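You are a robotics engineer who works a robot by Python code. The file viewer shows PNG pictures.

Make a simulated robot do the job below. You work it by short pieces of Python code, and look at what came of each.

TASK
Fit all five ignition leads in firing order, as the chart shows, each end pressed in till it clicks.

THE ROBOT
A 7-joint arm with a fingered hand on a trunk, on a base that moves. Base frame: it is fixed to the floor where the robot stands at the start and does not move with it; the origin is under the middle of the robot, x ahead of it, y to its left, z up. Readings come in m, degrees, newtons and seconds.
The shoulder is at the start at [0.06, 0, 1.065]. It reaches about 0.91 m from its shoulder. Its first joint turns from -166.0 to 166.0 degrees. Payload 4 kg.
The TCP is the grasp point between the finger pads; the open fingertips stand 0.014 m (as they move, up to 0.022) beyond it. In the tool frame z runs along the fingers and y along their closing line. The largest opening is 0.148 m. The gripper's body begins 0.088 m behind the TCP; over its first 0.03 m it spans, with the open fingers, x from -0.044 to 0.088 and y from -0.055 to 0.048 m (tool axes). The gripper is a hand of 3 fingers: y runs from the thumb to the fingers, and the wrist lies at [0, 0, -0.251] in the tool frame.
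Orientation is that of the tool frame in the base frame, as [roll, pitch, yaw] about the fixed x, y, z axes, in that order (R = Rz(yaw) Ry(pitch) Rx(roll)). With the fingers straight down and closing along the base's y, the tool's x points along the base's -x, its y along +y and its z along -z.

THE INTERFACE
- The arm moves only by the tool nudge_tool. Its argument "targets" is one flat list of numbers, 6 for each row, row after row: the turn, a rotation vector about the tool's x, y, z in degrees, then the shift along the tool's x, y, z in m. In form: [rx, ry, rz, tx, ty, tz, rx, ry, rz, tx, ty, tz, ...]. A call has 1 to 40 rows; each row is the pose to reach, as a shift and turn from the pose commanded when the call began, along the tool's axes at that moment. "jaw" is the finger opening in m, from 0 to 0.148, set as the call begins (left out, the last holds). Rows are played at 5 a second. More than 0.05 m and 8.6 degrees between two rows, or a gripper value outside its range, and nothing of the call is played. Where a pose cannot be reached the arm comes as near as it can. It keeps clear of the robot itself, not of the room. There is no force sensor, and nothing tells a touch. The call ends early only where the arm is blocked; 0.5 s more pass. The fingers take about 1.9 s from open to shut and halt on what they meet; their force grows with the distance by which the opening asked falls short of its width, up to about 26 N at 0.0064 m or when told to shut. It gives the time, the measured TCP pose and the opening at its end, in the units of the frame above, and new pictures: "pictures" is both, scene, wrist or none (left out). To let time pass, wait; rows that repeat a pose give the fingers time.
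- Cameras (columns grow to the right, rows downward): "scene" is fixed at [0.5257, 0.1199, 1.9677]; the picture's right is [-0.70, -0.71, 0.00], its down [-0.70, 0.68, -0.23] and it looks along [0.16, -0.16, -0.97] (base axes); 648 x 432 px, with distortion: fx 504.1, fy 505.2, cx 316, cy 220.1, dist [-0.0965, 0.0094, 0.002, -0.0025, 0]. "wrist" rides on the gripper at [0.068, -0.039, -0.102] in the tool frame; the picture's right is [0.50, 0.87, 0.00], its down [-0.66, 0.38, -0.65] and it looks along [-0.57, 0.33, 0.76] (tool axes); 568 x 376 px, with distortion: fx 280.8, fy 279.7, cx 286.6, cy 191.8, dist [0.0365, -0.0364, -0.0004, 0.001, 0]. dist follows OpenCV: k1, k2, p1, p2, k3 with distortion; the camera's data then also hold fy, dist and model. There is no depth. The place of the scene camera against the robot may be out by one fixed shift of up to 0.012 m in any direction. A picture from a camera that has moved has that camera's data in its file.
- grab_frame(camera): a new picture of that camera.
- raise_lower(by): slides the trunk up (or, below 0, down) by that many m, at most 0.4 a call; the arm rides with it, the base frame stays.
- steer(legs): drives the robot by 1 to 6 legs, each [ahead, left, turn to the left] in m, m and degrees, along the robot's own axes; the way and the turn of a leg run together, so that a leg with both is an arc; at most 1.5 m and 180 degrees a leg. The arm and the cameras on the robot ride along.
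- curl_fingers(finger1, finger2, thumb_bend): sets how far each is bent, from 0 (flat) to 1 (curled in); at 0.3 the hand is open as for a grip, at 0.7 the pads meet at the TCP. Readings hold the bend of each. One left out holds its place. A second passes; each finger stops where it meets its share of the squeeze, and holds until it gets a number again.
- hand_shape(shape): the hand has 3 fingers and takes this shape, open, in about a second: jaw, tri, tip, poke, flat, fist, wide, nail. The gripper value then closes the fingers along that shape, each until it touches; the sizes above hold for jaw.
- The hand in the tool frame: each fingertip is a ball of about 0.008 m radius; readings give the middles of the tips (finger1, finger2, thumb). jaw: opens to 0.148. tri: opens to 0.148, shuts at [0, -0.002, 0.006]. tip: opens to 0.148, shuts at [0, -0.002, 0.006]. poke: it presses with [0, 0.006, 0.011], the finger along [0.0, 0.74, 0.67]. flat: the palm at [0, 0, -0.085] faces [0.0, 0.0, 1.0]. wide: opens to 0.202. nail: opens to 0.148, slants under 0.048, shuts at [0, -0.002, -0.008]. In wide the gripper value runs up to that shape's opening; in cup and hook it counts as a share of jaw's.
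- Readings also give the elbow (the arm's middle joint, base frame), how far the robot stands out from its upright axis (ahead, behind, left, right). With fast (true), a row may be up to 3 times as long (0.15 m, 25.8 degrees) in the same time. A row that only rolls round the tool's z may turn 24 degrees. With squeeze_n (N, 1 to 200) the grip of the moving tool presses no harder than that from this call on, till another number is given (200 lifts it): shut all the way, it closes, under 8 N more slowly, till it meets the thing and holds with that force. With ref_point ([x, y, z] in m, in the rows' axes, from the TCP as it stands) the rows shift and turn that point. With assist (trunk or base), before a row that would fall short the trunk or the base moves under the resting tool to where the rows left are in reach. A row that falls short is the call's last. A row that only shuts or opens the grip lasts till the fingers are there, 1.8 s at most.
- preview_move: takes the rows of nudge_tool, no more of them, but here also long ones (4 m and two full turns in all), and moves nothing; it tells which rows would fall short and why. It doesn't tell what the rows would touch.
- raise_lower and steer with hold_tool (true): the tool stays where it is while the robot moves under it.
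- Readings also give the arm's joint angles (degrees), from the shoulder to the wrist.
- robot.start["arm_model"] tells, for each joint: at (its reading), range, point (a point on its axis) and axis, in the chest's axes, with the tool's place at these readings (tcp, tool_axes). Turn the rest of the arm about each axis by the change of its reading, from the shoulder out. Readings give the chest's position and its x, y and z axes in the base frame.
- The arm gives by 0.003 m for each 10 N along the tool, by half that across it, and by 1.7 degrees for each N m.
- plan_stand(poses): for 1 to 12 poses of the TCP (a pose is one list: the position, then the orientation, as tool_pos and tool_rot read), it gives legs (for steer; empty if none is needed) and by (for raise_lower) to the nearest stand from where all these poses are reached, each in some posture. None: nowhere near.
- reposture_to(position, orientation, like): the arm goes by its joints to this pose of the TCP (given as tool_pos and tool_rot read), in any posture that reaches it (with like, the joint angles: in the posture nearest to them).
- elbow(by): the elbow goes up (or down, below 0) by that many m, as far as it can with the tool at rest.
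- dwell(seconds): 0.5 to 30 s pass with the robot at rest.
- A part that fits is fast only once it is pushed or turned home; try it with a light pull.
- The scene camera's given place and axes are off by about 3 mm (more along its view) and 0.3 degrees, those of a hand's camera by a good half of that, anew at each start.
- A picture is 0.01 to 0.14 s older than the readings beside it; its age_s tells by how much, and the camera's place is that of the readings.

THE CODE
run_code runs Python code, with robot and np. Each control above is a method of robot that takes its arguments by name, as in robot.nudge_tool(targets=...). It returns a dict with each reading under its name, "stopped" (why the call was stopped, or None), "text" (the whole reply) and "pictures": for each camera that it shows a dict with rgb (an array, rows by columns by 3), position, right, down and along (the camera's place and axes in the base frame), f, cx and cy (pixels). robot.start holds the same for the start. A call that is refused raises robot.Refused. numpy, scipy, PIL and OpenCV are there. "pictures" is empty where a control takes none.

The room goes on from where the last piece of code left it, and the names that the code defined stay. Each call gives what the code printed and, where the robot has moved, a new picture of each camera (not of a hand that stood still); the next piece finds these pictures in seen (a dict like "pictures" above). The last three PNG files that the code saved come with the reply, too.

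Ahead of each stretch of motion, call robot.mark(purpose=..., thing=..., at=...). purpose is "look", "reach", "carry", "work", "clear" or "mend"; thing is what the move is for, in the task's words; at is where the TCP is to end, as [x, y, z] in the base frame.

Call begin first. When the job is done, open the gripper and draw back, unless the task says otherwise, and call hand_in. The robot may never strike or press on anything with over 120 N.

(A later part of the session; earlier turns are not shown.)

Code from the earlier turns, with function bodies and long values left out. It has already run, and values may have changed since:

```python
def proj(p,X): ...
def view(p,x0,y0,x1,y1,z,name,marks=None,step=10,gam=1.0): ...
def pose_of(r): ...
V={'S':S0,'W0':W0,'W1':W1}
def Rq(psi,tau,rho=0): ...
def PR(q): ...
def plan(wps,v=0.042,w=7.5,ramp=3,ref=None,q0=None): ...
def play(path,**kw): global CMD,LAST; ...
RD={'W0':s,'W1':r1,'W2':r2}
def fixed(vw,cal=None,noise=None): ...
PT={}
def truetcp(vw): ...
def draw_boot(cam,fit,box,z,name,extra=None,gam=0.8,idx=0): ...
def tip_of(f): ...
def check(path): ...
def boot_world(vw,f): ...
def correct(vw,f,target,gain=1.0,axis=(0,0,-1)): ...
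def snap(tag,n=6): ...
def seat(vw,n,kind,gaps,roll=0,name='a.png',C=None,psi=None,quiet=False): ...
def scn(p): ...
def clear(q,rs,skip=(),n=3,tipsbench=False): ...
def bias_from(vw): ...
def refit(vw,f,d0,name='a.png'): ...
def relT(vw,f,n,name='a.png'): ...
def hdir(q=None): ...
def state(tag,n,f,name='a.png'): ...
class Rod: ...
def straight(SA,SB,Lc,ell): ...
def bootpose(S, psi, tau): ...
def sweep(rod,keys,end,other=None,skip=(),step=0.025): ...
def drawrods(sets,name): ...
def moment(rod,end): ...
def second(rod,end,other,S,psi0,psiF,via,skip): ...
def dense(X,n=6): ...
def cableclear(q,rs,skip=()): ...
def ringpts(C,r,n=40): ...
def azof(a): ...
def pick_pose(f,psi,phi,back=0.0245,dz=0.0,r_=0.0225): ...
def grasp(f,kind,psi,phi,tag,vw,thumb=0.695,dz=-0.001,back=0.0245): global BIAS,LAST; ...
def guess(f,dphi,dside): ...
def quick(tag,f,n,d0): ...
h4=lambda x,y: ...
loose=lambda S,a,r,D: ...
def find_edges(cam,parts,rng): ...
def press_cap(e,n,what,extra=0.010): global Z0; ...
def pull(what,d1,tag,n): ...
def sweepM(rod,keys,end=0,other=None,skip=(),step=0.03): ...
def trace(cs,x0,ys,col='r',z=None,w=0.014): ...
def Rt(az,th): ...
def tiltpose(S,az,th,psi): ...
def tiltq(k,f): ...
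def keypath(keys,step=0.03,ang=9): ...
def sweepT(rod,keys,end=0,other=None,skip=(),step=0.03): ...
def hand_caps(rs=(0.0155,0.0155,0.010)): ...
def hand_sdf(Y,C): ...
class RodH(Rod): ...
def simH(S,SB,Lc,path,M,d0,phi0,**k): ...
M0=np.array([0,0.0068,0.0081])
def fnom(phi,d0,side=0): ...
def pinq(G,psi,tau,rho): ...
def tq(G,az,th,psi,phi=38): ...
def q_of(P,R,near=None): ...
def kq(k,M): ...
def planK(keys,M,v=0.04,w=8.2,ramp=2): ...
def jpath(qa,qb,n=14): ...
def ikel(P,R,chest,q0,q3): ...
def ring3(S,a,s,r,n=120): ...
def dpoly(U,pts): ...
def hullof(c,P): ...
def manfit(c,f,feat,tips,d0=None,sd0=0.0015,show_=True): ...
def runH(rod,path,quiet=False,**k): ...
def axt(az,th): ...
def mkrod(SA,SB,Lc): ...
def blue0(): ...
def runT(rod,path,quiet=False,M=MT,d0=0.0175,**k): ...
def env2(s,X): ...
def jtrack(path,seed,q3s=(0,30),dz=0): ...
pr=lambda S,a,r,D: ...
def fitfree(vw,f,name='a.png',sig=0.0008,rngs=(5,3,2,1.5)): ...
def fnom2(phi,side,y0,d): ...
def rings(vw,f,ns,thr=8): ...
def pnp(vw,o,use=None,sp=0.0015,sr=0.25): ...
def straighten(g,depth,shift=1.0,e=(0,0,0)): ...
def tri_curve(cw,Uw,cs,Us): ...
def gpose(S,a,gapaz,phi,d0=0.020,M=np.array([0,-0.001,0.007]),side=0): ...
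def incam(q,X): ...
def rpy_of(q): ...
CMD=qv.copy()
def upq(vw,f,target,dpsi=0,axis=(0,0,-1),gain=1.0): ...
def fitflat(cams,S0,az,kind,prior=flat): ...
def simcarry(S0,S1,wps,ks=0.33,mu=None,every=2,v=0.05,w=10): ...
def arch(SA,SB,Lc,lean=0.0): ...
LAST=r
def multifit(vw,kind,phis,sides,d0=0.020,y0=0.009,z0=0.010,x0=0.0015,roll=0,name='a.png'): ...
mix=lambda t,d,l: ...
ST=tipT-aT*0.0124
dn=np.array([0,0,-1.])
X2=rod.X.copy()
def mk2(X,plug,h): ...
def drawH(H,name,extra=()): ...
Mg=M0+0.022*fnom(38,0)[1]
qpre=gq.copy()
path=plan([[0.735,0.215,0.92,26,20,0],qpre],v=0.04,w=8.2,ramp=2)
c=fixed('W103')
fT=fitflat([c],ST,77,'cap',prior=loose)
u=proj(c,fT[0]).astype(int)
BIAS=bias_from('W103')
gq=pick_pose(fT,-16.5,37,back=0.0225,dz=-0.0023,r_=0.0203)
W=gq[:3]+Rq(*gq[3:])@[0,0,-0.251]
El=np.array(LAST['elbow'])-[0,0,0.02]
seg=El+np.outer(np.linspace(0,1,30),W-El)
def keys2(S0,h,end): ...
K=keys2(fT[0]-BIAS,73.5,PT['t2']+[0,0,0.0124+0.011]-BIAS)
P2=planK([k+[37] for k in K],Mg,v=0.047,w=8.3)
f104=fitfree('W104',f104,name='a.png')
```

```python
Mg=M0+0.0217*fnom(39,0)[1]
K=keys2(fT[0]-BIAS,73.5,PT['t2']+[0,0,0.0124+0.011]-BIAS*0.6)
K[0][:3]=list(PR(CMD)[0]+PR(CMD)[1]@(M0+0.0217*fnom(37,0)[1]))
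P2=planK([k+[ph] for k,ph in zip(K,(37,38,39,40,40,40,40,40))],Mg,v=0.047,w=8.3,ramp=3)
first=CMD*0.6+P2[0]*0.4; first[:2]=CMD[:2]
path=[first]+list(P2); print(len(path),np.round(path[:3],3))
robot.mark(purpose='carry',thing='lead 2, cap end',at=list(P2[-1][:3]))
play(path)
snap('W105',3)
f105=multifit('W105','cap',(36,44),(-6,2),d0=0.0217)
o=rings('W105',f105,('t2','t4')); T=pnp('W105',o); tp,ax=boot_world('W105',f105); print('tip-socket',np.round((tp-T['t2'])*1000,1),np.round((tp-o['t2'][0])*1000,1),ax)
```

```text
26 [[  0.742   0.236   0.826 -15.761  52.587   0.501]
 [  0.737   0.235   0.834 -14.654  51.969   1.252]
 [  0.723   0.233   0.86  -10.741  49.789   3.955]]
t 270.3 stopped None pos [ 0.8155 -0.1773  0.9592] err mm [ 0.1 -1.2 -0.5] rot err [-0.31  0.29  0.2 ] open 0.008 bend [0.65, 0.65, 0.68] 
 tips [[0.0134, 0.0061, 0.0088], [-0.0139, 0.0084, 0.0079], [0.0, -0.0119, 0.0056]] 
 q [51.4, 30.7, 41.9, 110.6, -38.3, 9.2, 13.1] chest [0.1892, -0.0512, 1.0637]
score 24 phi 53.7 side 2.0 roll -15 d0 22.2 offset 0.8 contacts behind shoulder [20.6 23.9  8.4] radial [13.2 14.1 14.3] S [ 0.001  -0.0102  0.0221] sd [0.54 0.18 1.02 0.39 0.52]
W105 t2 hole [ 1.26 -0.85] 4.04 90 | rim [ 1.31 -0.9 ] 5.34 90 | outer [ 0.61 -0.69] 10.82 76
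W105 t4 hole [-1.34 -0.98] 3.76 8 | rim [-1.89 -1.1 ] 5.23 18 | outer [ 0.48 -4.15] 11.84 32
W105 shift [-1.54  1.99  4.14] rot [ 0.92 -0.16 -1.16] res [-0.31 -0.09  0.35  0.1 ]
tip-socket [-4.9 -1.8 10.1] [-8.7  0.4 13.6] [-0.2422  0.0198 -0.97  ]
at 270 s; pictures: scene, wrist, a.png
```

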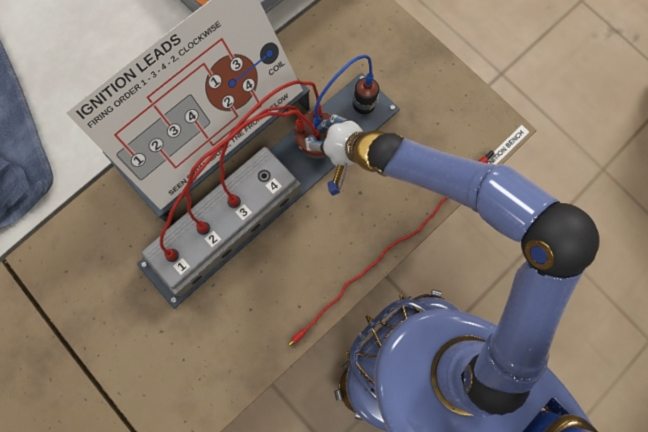

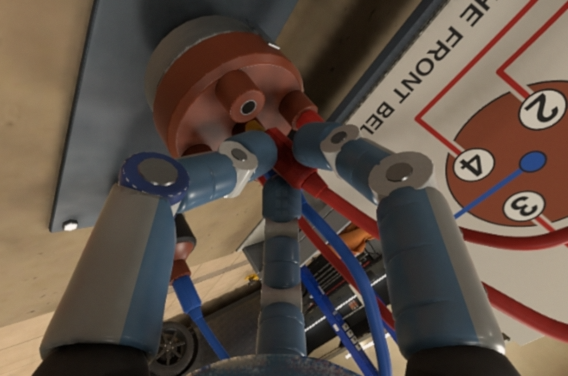

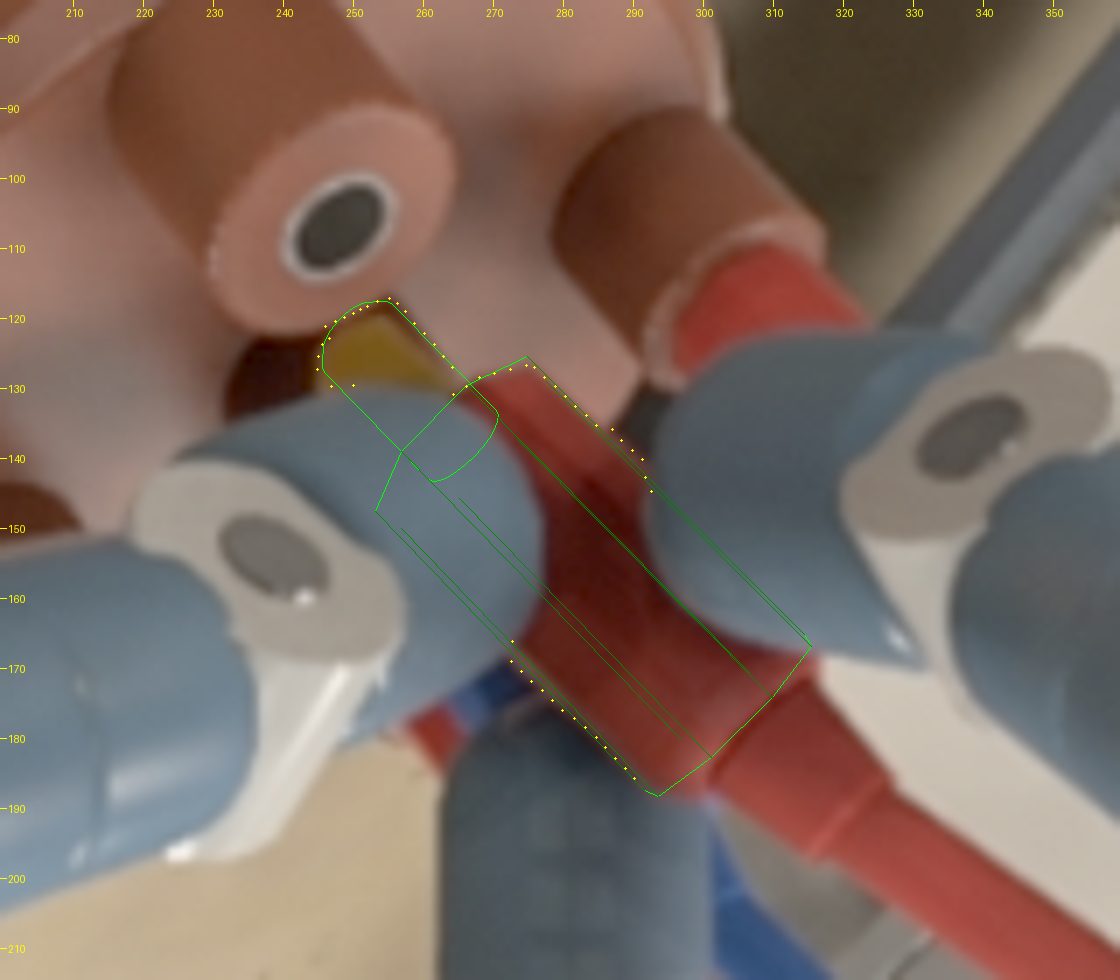

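```python
def chroma(vw):
    p=dict(V[vw]); I=p['rgb'].astype(np.float32); R,G,B=I[...,0],I[...,1],I[...,2]
    y=np.clip((G-B-12)*3.2,0,255); rd=np.clip(((R-G)/(R+12)-0.36)*900,0,200)*np.clip((R-50)/25,0,1)
    bl=np.clip((B-R)*4,0,120)
    p['rgb']=np.dstack([rd,y,bl]).astype(np.uint8); V[vw+'c']=p; RD[vw+'c']=RD[vw]; return vw+'c'
vc=chroma('W105')
g1=fitfree(vc,(f105[0],f105[1],0,f105[3]),name='a.png',rngs=(4,2.5,1.5))
g2=fitfree('W105',g1,name='b.png',rngs=(1.5,1.2))
for g_ in (g1,g2):
    tp,ax=boot_world('W105',g_); print(np.round((tp-o['t2'][0])*1000,1),ax)
print(fixed('W105')['position']-PT['t2'])
```

```text
score 31 phi 53.1 side -2.6 roll 19 d0 23.6 offset 3.6 contacts behind shoulder [23.  24.2 10. ] radial [14.2 14.1 17.3] S [-0.0013 -0.0095  0.0254] sd [0.63 0.2  1.2  0.32 0.49]
score 28 phi 54.6 side -0.1 roll 13 d0 22.5 offset 1.5 contacts behind shoulder [21.3 23.7  8.5] radial [13.2 14.2 14.9] S [ 0.0002 -0.0102  0.0226] sd [0.58 0.18 1.1  0.38 0.55]
[-5.8 -2.7 11.5] [-0.23   -0.0589 -0.9714]
[-8.6 -0.8 13.2] [-0.2574 -0.0168 -0.9661]
[-0.1085  0.0638  0.1042]
at 270 s; pictures: a.png, b.png
```

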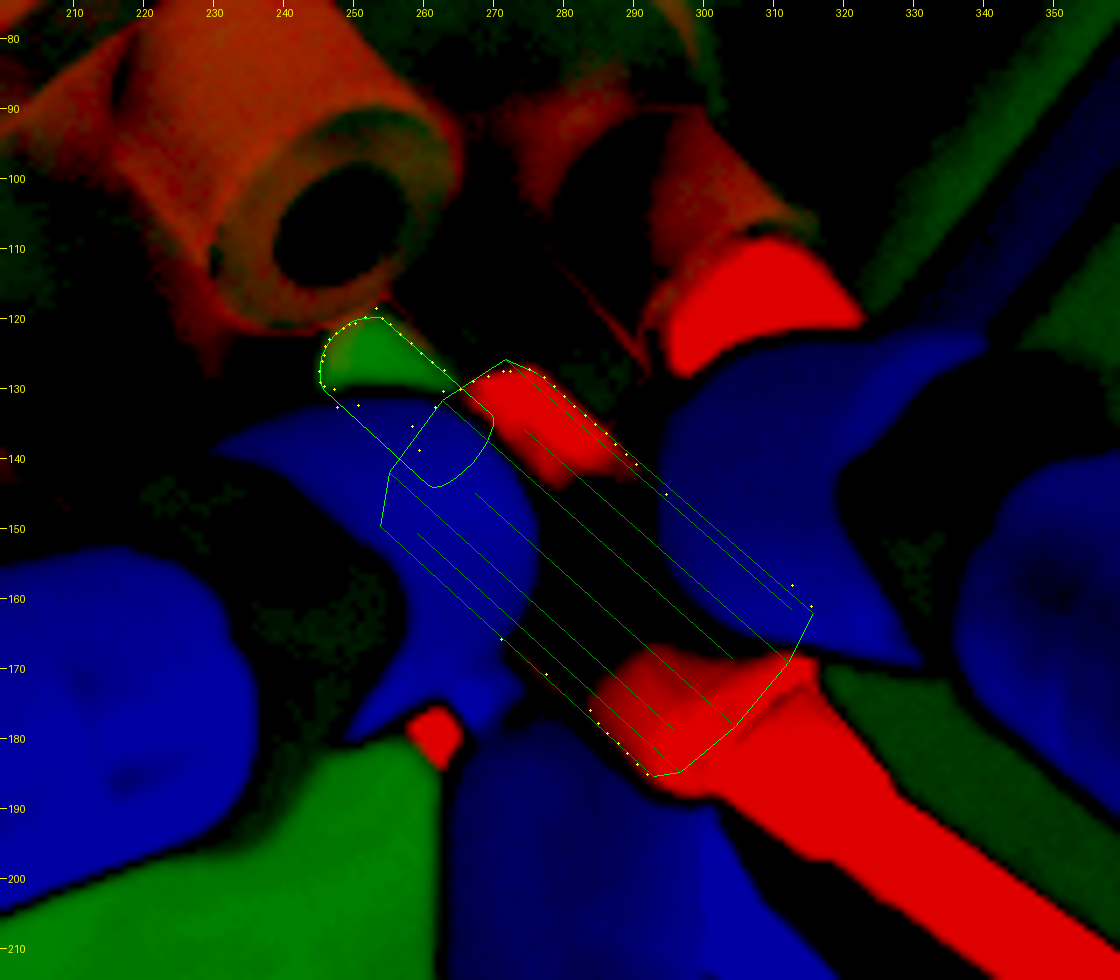

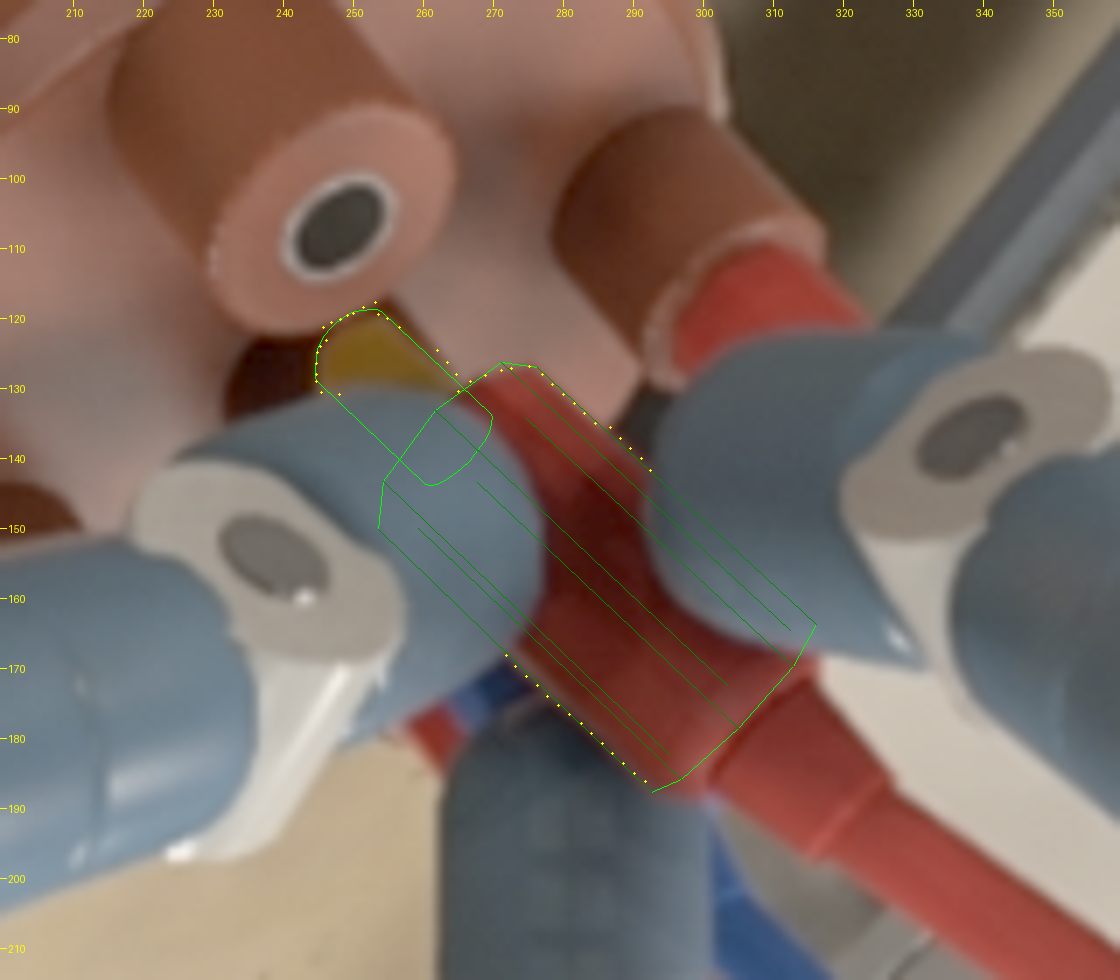

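```python
f105=g2
q=correct('W105',f105,o['t2'][0]+[0,0,0.005],axis=axt(180,8)); print(q,clear(q,(0.016,0.016,0.012),n=3,skip=('t2',)))
path=plan([q],v=0.006,w=3,ramp=1,ref=tip_of(f105)); check(path)
play(path)
snap('W106',4); f106=fitfree('W106',(f105[0],f105[1],5,f105[3]),name='a.png',rngs=(3,2,1.5))
o=rings('W106',f106,('t2',)); tp,ax=boot_world('W106',f106); print('tip-socket',np.round((tp-o['t2'][0])*1000,1),ax,fixed('W106')['position']-PT['t2'])
c=fixed('W106'); u=proj(c,PT['t2']).astype(int); view(V['W106'],u[0]-35,u[1]-35,u[0]+45,u[1]+45,12,'b.png',gam=0.7,step=5)
```

```text
[  0.8196  -0.1759   0.9508  91.9093 -46.948   -0.7187] [(8.5, 'boot tc', 'f20'), (24.4, 'tc', 'f20'), (34.7, 'boot t1', 'f20')]
3 every row is in reach
t 271.3 stopped None pos [ 0.8209 -0.1785  0.9507] err mm [ 1.3 -2.6 -0.1] rot err [0.07 0.25 0.29] open 0.0079 bend [0.65, 0.65, 0.68] 
 tips [[0.0134, 0.0061, 0.0088], [-0.0139, 0.0084, 0.0079], [0.0, -0.0119, 0.0056]] 
 q [46.0, 29.7, 32.5, 115.2, -38.5, -5.3, 14.6] chest [0.1892, -0.0513, 1.0637]
score 37 phi 52.2 side -2.3 roll 4 d0 22.0 offset 0.2 contacts behind shoulder [21.4 22.6  8.6] radial [12.4 15.  14.1] S [ 0.0002 -0.01    0.022 ] sd [0.48 0.16 0.98 0.34 0.5 ]
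W106 t2 hole [0.87 0.22] 3.91 90 | rim [0.8  0.27] 5.17 83 | outer [-0.17  0.48] 10.67 73
tip-socket [ 2.1 -0.8  4.6] [-0.0945 -0.0301 -0.9951] [-0.1088  0.0635  0.0837]
at 271 s; pictures: scene, wrist, a.png, b.png
```

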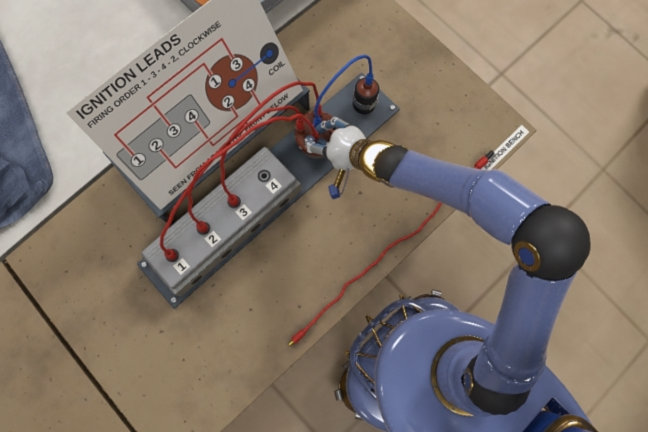

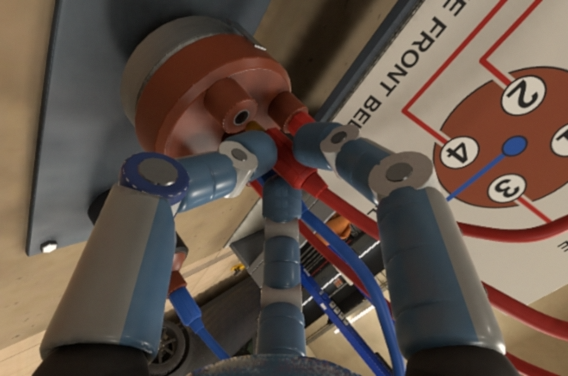

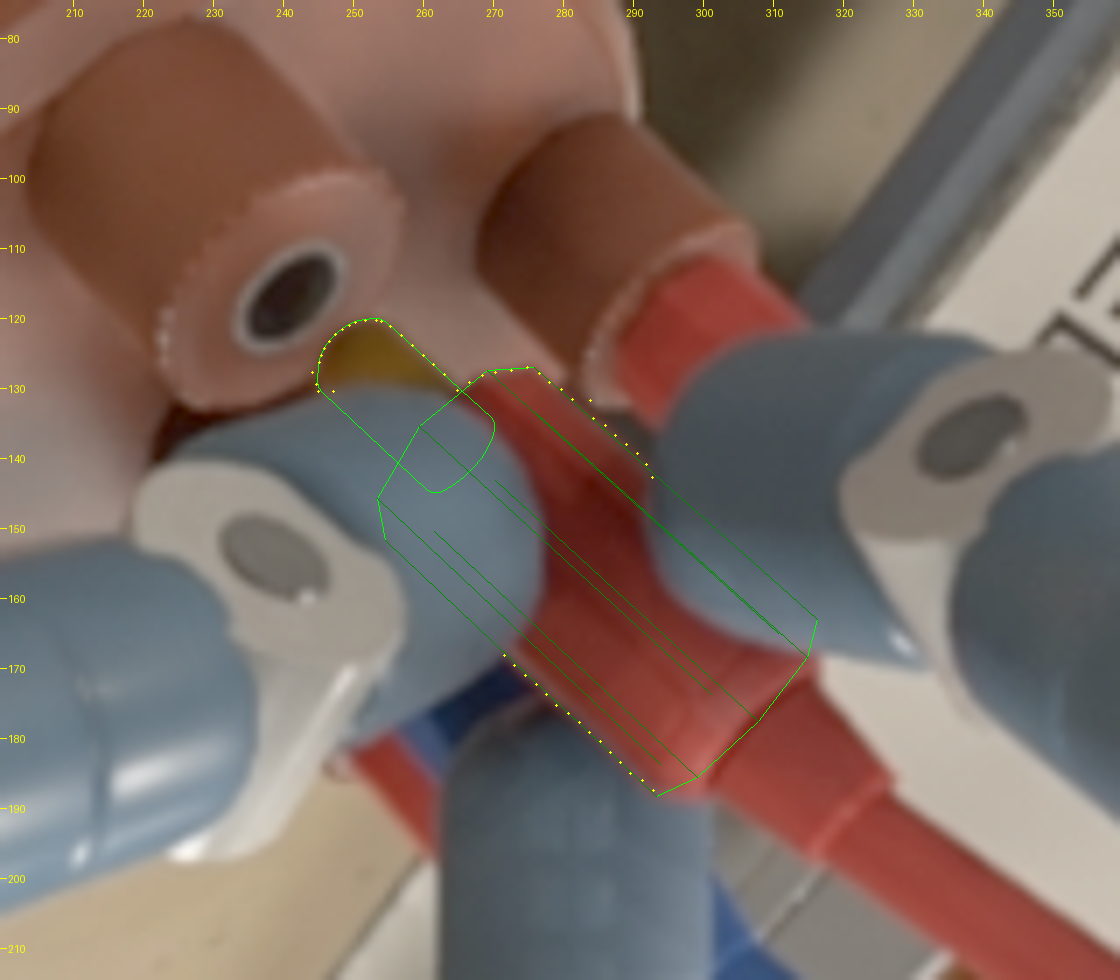

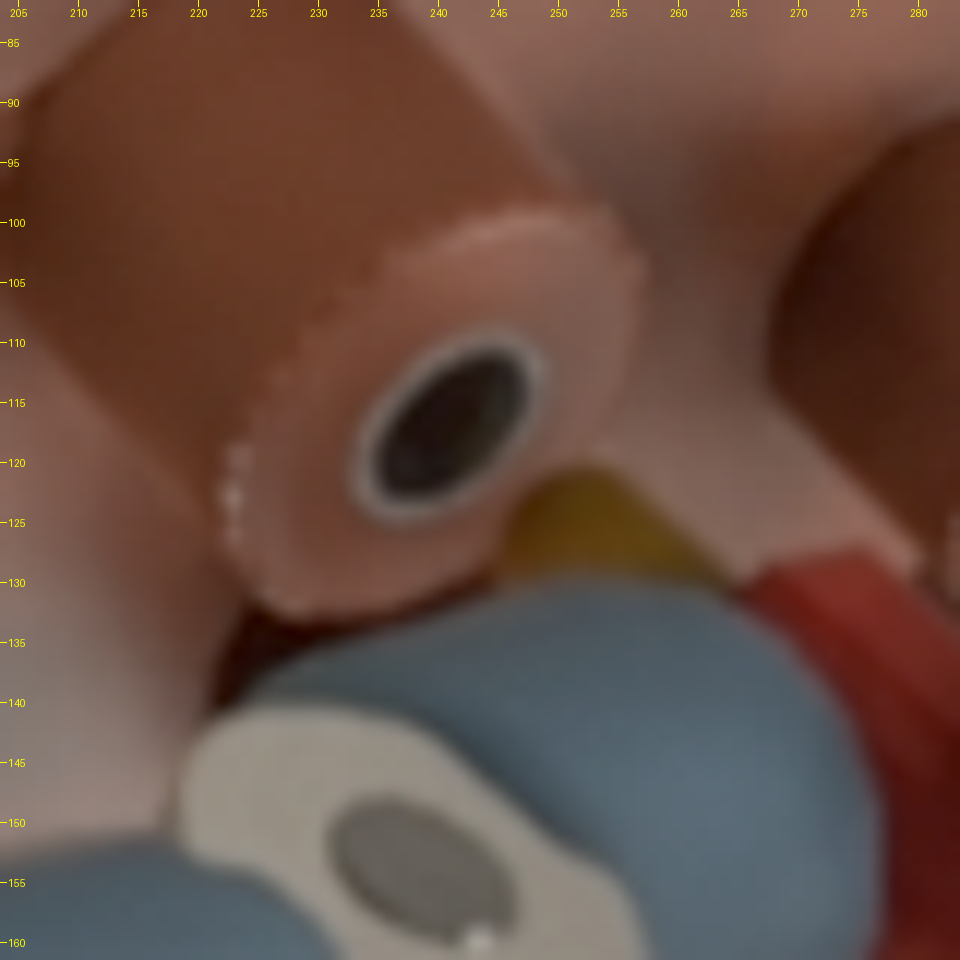

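```python
e=tp-o['t2'][0]; Q0=CMD.copy(); Q0[:3]-=e
rows=[Q0+np.r_[np.array(d)/1000,0,0,0] for d in ((0.2,0,3.6),(-0.6,0.35,1.8),(-0.3,0.2,0.2),(0.1,-0.1,-1.6),(-0.9,-0.4,-3.8))]
robot.mark(purpose='work',thing='lead 2, cap end',at=list(rows[-1][:3]))
play(rows)
snap('W107',4)
c=fixed('W107'); u=proj(c,PT['t2']).astype(int)
view(V['W107'],200,75,360,215,7,'b.png',gam=0.6)
```

```text
t 272.6 stopped None pos [ 0.8168 -0.1767  0.9416] err mm [ 0.2 -1.2 -0.8] rot err [-0.13  0.24  0.29] open 0.0085 bend [0.65, 0.65, 0.68] 
 tips [[0.0135, 0.0068, 0.0085], [-0.0139, 0.0084, 0.0079], [0.0, -0.0119, 0.0056]] 
 q [41.4, 29.0, 26.7, 116.2, -45.2, -8.2, 22.5] chest [0.189, -0.0502, 1.0644]
at 273 s; pictures: scene, wrist, b.png
```

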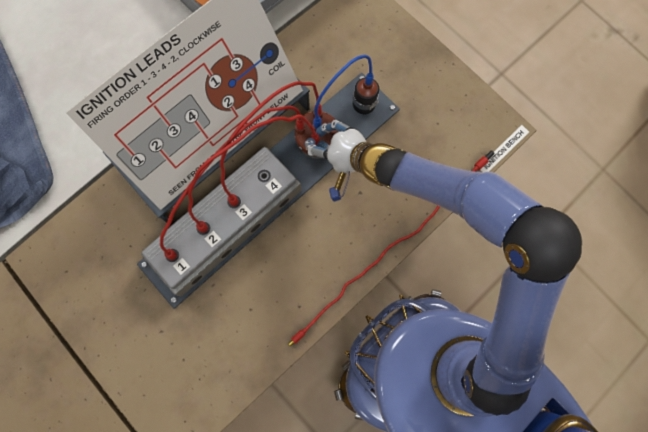

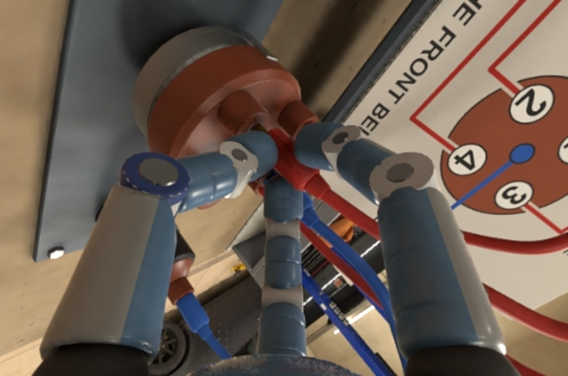

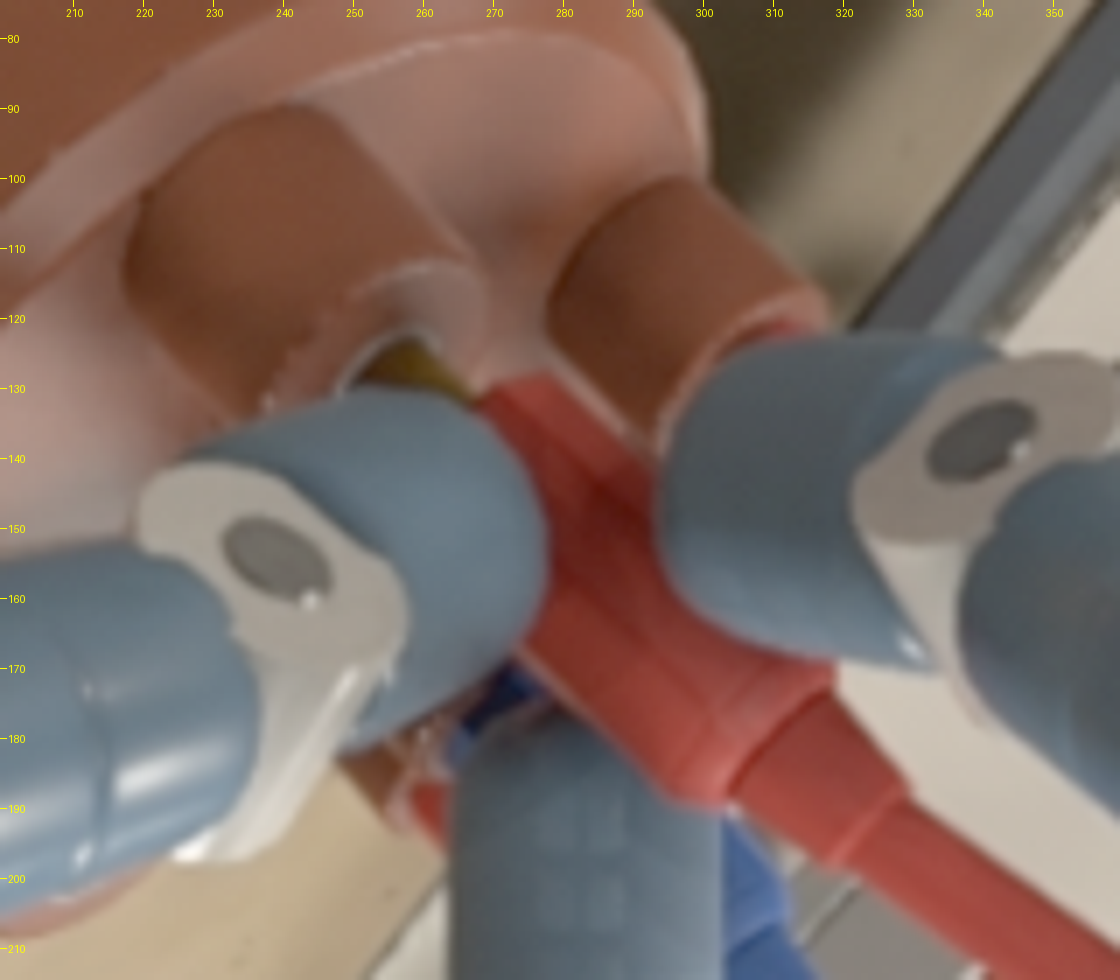

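```python
Pc,Rc_=PR(CMD); Mc=Pc+Rc_@M0+[-0.0021,-0.0006,-0.0008]
q=pinq(Mc,CMD[3],-38,CMD[5]-0.5)
path=plan([q],v=0.005,w=3.5,ramp=1,ref=M0); check(path)
play(path)
state('W108','t2',None); view(V['W108'],200,75,360,215,7,'b.png',gam=0.6)
```

```text
3 every row is in reach
t 273.9 stopped None pos [ 0.8145 -0.1788  0.9417] err mm [-0.2 -2.7 -1.6] rot err [-0.02  0.1   0.09] open 0.0087 bend [0.65, 0.65, 0.68] 
 tips [[0.0135, 0.0068, 0.0085], [-0.0143, 0.0088, 0.0082], [0.0, -0.0119, 0.0056]] 
 q [54.1, 34.6, 45.8, 109.6, -47.5, 12.1, 20.7] chest [0.189, -0.0503, 1.0644]
lag [-0.9 -1.3  0.5] pinch-mouth [-0.7 -0.8 30.5]
at 274 s; pictures: scene, wrist, a.png, b.png
```

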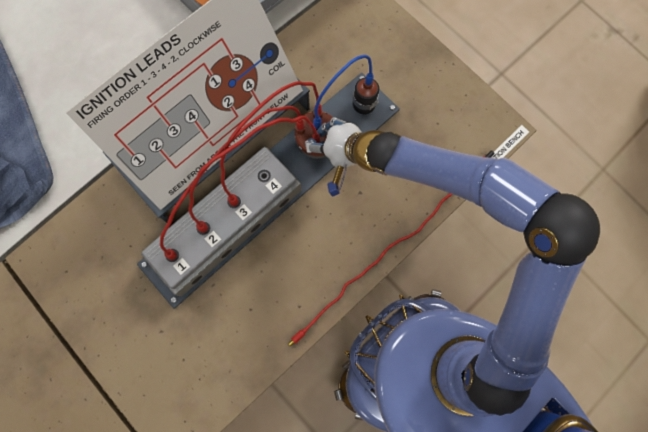

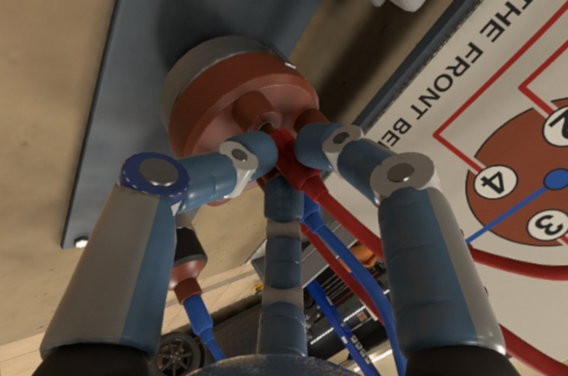

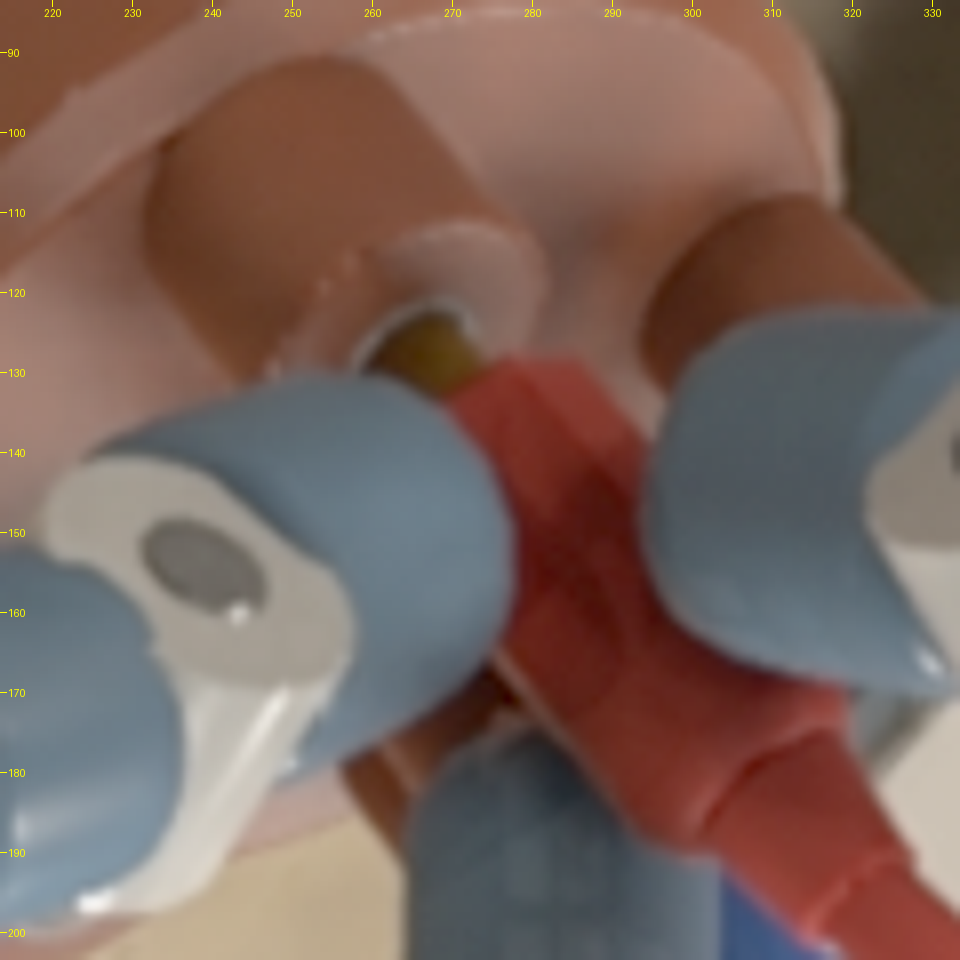

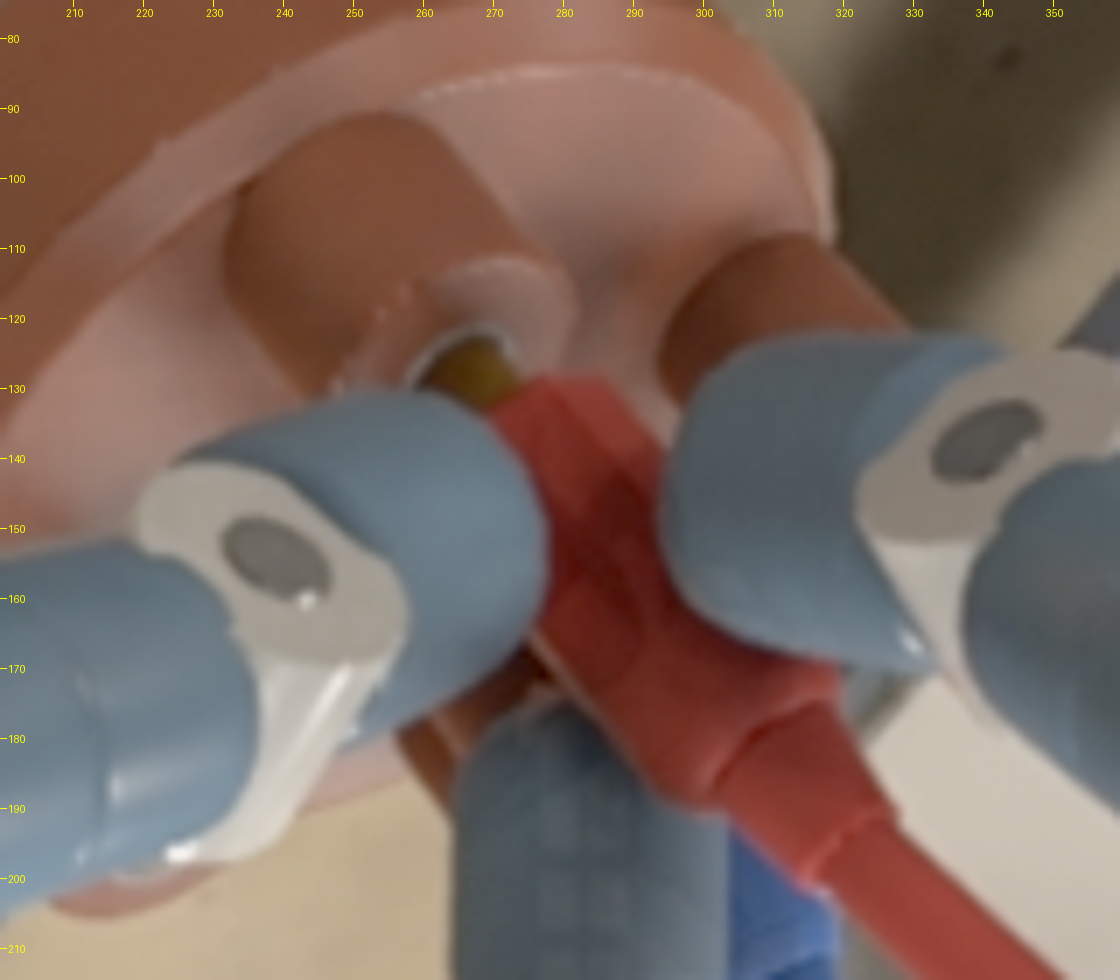

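```python
Z0=CMD.copy(); Z0[:3]+=[0.0003,0.0005,0.0045]
rows=[Z0+np.r_[-hdir()*l+[0,0,-d],0,0,0] for d,l in((0.007,0),(0.011,0.0004),(0.016,0.0012),(0.020,0.0018),(0.0230,0.0022))]
robot.mark(purpose='work',thing='lead 2, cap end',at=list(Z0[:3]+[0,0,-0.0124]))
play(rows); state('W109','t2',None)
view(V['W109'],200,75,360,215,7,'b.png',gam=0.6)
```

```text
t 275.3 stopped None pos [ 0.8125 -0.1775  0.9262] err mm [-0.3 -1.8  1.4] rot err [-0.01 -0.2   0.19] open 0.0078 bend [0.66, 0.65, 0.68] 
 tips [[0.0129, 0.0066, 0.0069], [-0.0132, 0.0087, 0.0089], [0.0, -0.0119, 0.0056]] 
 q [50.6, 34.8, 40.9, 110.8, -48.9, 8.4, 22.6] chest [0.1889, -0.0502, 1.0644]
lag [ 0.2 -2.7  1. ] pinch-mouth [-2.  -1.6 12.8]
at 275 s; pictures: scene, wrist, a.png, b.png
```

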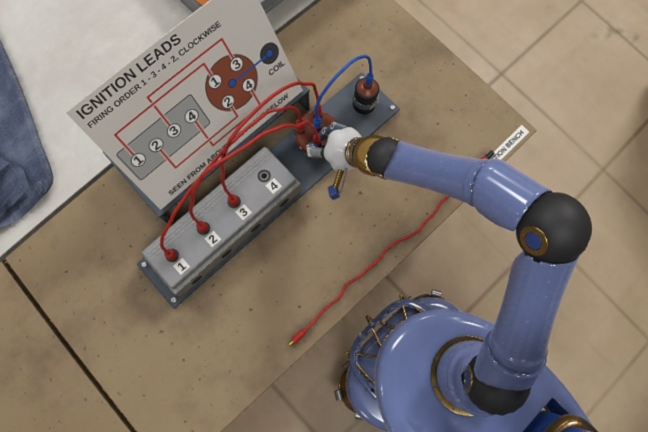

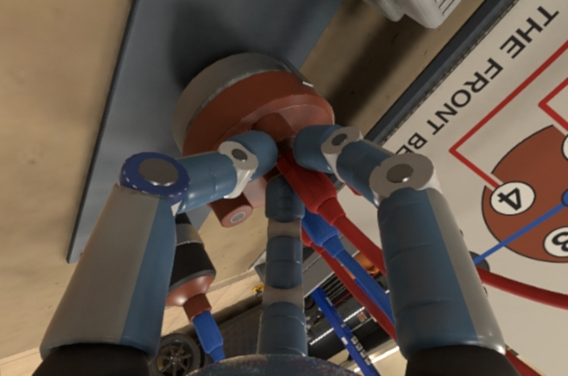

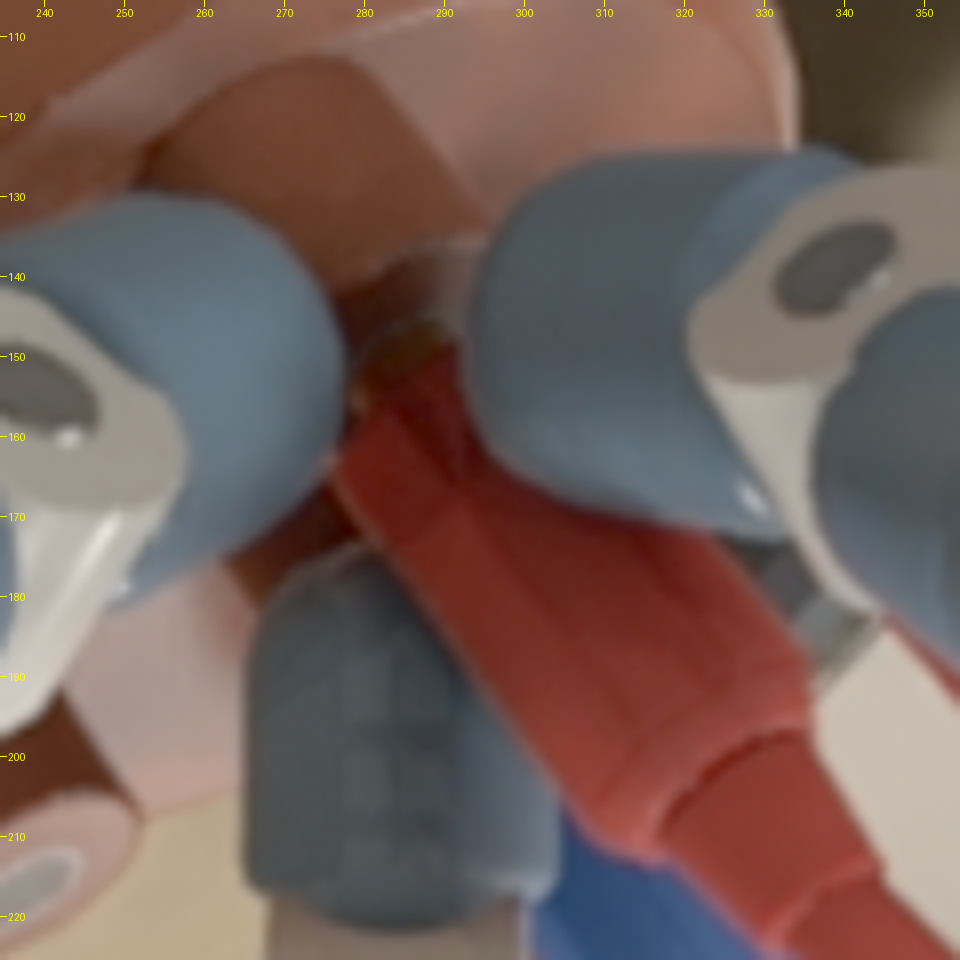

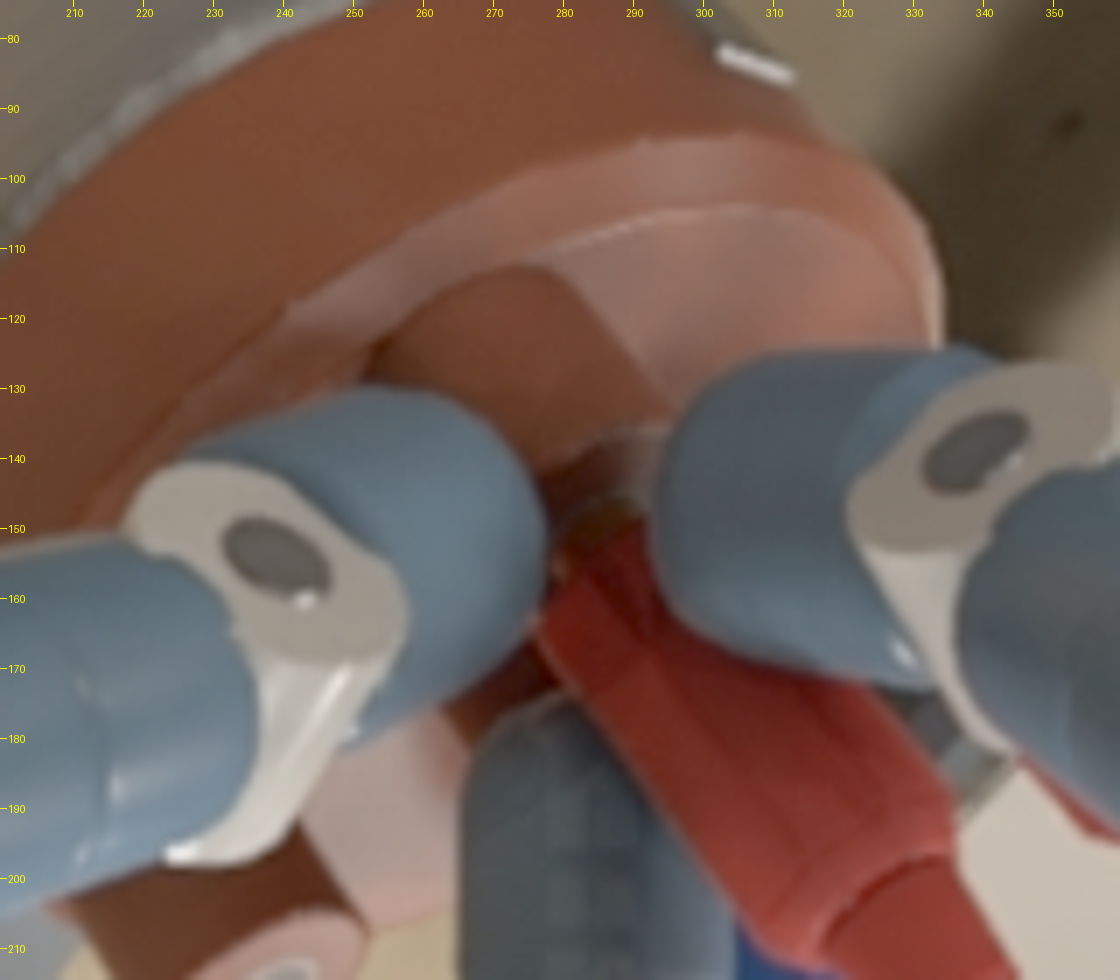

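```python
gap,fs,Cw=seat('W109','t2','cap',(0.005,0.007,0.009),name='a.png',psi=92,C=PT['t2']+[0.0008,-0.001,0])
Sb=PT['t2']+[0,0,0.008]
for gapaz in (-20,-10,2):
    for phi in (20,26):
        q=gpose(Sb,dn,gapaz,phi,d0=0.019); q2=q.copy(); q2[2]-=0.011
        print(gapaz,phi,np.round(q,3),clear(q,(0.019,)*3,n=1,skip=('t2',)),cableclear(q,(0.019,)*3,skip=('B',))[:1],'|',clear(q2,(0.014,)*3,n=1,skip=('t2',)),cableclear(q2,(0.014,)*3,skip=('B',))[:1])
```

```text
W109 gap mm 3.9 axis [ 0.0136 -0.0119 -0.9998] off [-0.1 -0.1] score 29.6 pinch-mouth [-2.8 -0.6 12.8] C-map [ 0.8 -1.   0. ] lag [ 0.2 -2.7  1. ]
-20 20 [  0.825  -0.176   0.945  70.    -20.     -0.   ] [(6.3, 'boot tc', 'f20')] [(12.8, 'blue', 'f20')] | [(7.9, 'boot tc', 'f20')] [(15.3, 'blue', 'f21')]
-20 26 [  0.824  -0.176   0.945  70.    -26.     -0.   ] [(7.2, 'boot tc', 'f20')] [(14.5, 'blue', 'f20')] | [(9.4, 'boot tc', 'f20')] [(18.1, 'blue', 'f21')]
-10 20 [  0.824  -0.176   0.945  80.    -20.     -0.   ] [(2.2, 'boot tc', 'f20')] [(7.4, 'blue', 'f20')] | [(3.5, 'boot tc', 'f20')] [(10.1, 'blue', 'f21')]
-10 26 [  0.824  -0.176   0.945  80.    -26.     -0.   ] [(3.8, 'boot tc', 'f20')] [(9.7, 'blue', 'f20')] | [(5.8, 'boot tc', 'f20')] [(12.9, 'blue', 'f21')]
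2 20 [  0.824  -0.177   0.945  92.    -20.     -0.   ] [(-3.2, 'boot tc', 'f20')] [(1.1, 'blue', 'f20')] | [(-1.9, 'boot tc', 'f20')] [(3.4, 'blue', 'f21')]
2 26 [  0.824  -0.177   0.945  92.    -26.     -0.   ] [(-1.0, 'boot tc', 'f20')] [(3.5, 'blue', 'f20')] | [(0.6, 'boot tc', 'f20')] [(6.8, 'blue', 'f21')]
at 275 s; pictures: a.png
```

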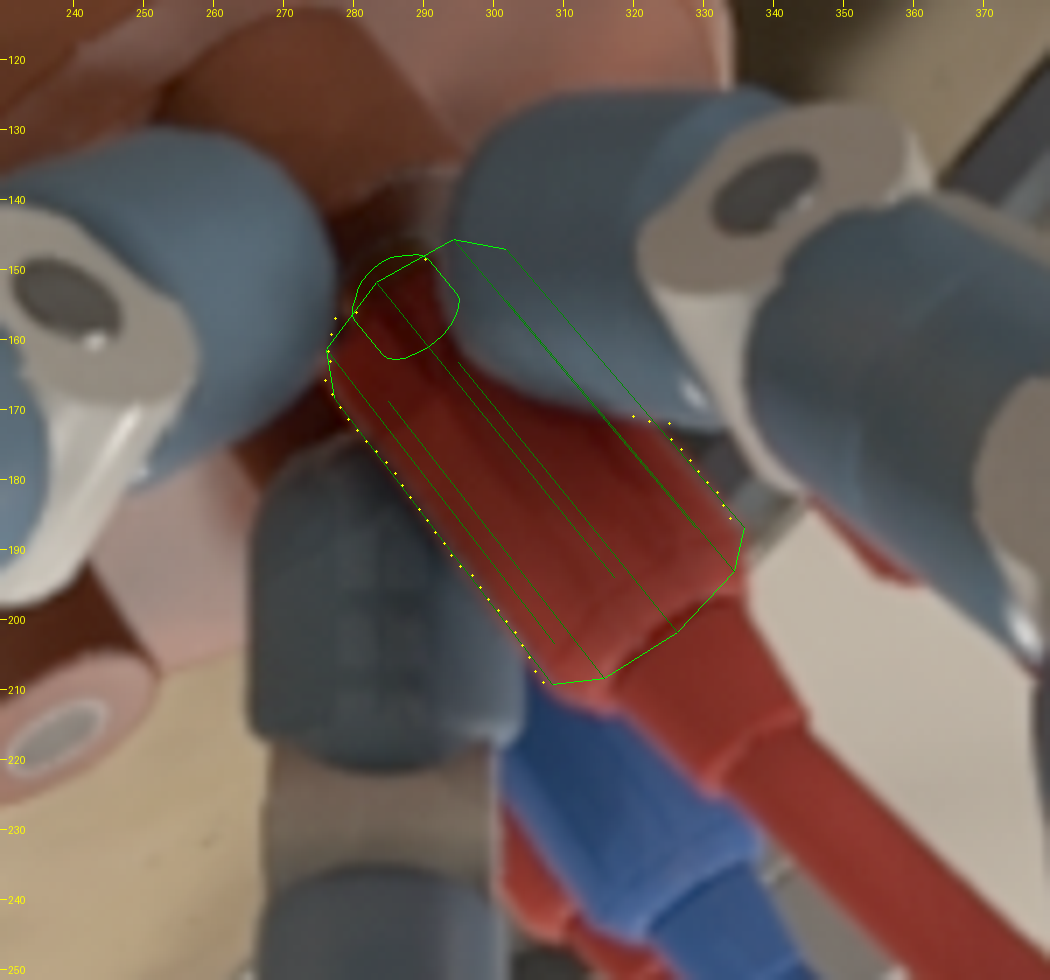

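```python
BIAS=np.array([-0.0002,-0.0018,-0.0008])
Cw=PT['t2']+[0.0008,-0.0005,0]
qt=gpose(Cw+[0,0,0.008]-BIAS,dn,-13,27,d0=0.0185); print(qt)
a=CMD.copy(); a[2]+=0.0025; b=CMD.copy(); b[2]+=0.0043
robot.mark(purpose='mend',thing='lead 2, cap end',at=list(qt[:3]))
play([a,b])
m=pinq(PR(b)[0]+PR(b)[1]@M0+[0.0045,0,0.006],87,-35,0)
path=[b,b]+list(plan([m,qt],q0=b,v=0.007,w=4.5,ramp=1,ref=M0)); check(path)
print([clear(q,(0.019,)*3,n=1,skip=('t2',))[0] for q in path])
play(path,jaw=0.0225)
snap('W110',4); o=rings('W110',f106,('t4',))
gap,fs,Cw2=seat('W110','t2','cap',(0.006,0.008,0.010),name='a.png',psi=92,C=Cw)
P=truetcp('W110'); R=pose_of(LAST)[1]; print('shoulder in tool',np.round(R.T@(fs[0]-P)*1000,1),R.T@fs[1])
```

```text
[  0.8246  -0.1747   0.9455  77.     -27.       0.    ]
t 276.9 stopped None pos [ 0.8131 -0.1769  0.9268] err mm [ 0.3 -1.2 -2.3] rot err [-0.23  0.19 -0.01] open 0.0069 bend [0.66, 0.65, 0.68] 
 tips [[0.0129, 0.0057, 0.0066], [-0.0125, 0.007, 0.0085], [0.0, -0.0119, 0.0056]] 
 q [51.2, 34.7, 41.8, 110.6, -48.5, 9.3, 22.2] chest [0.1895, -0.0504, 1.0644]
7 every row is in reach
[(11.2, 'tc', 'f20'), (11.2, 'tc', 'f20'), (9.9, 'boot tc', 'f20'), (8.3, 'boot tc', 'f20'), (6.8, 'boot tc', 'f20'), (5.6, 'boot tc', 'f20'), (4.6, 'boot tc', 'f20')]
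t 279.5 stopped None pos [ 0.8243 -0.1749  0.9441] err mm [-0.3 -0.2 -1.4] rot err [-0.08  0.12  0.2 ] open 0.0224 bend [0.64, 0.64, 0.64] 
 tips [[0.0173, 0.0103, 0.0062], [-0.0172, 0.01, 0.0058], [0.0005, -0.0195, 0.0057]] 
 q [37.2, 33.7, 34.0, 98.6, -39.3, 30.0, 31.2] chest [0.1897, -0.0502, 1.065]
W110 t4 hole [-0.56  0.93] 3.91 90 | rim [-0.6  0.9] 5.52 90 | outer [-0.88  1.51] 10.47 89
W110 gap mm 4.9 axis [ 0.061  -0.0636 -0.9961] off [-0.4 -0.1] score 38.0 pinch-mouth [ 8.8 -1.  32.4] C-map [ 0.8 -0.5  0. ] lag [-0.7 -0.8 -0.8]
shoulder in tool [ -0.9 -10.8  26.3] [-0.0467 -0.3851  0.9217]
at 280 s; pictures: scene, wrist, a.png
```

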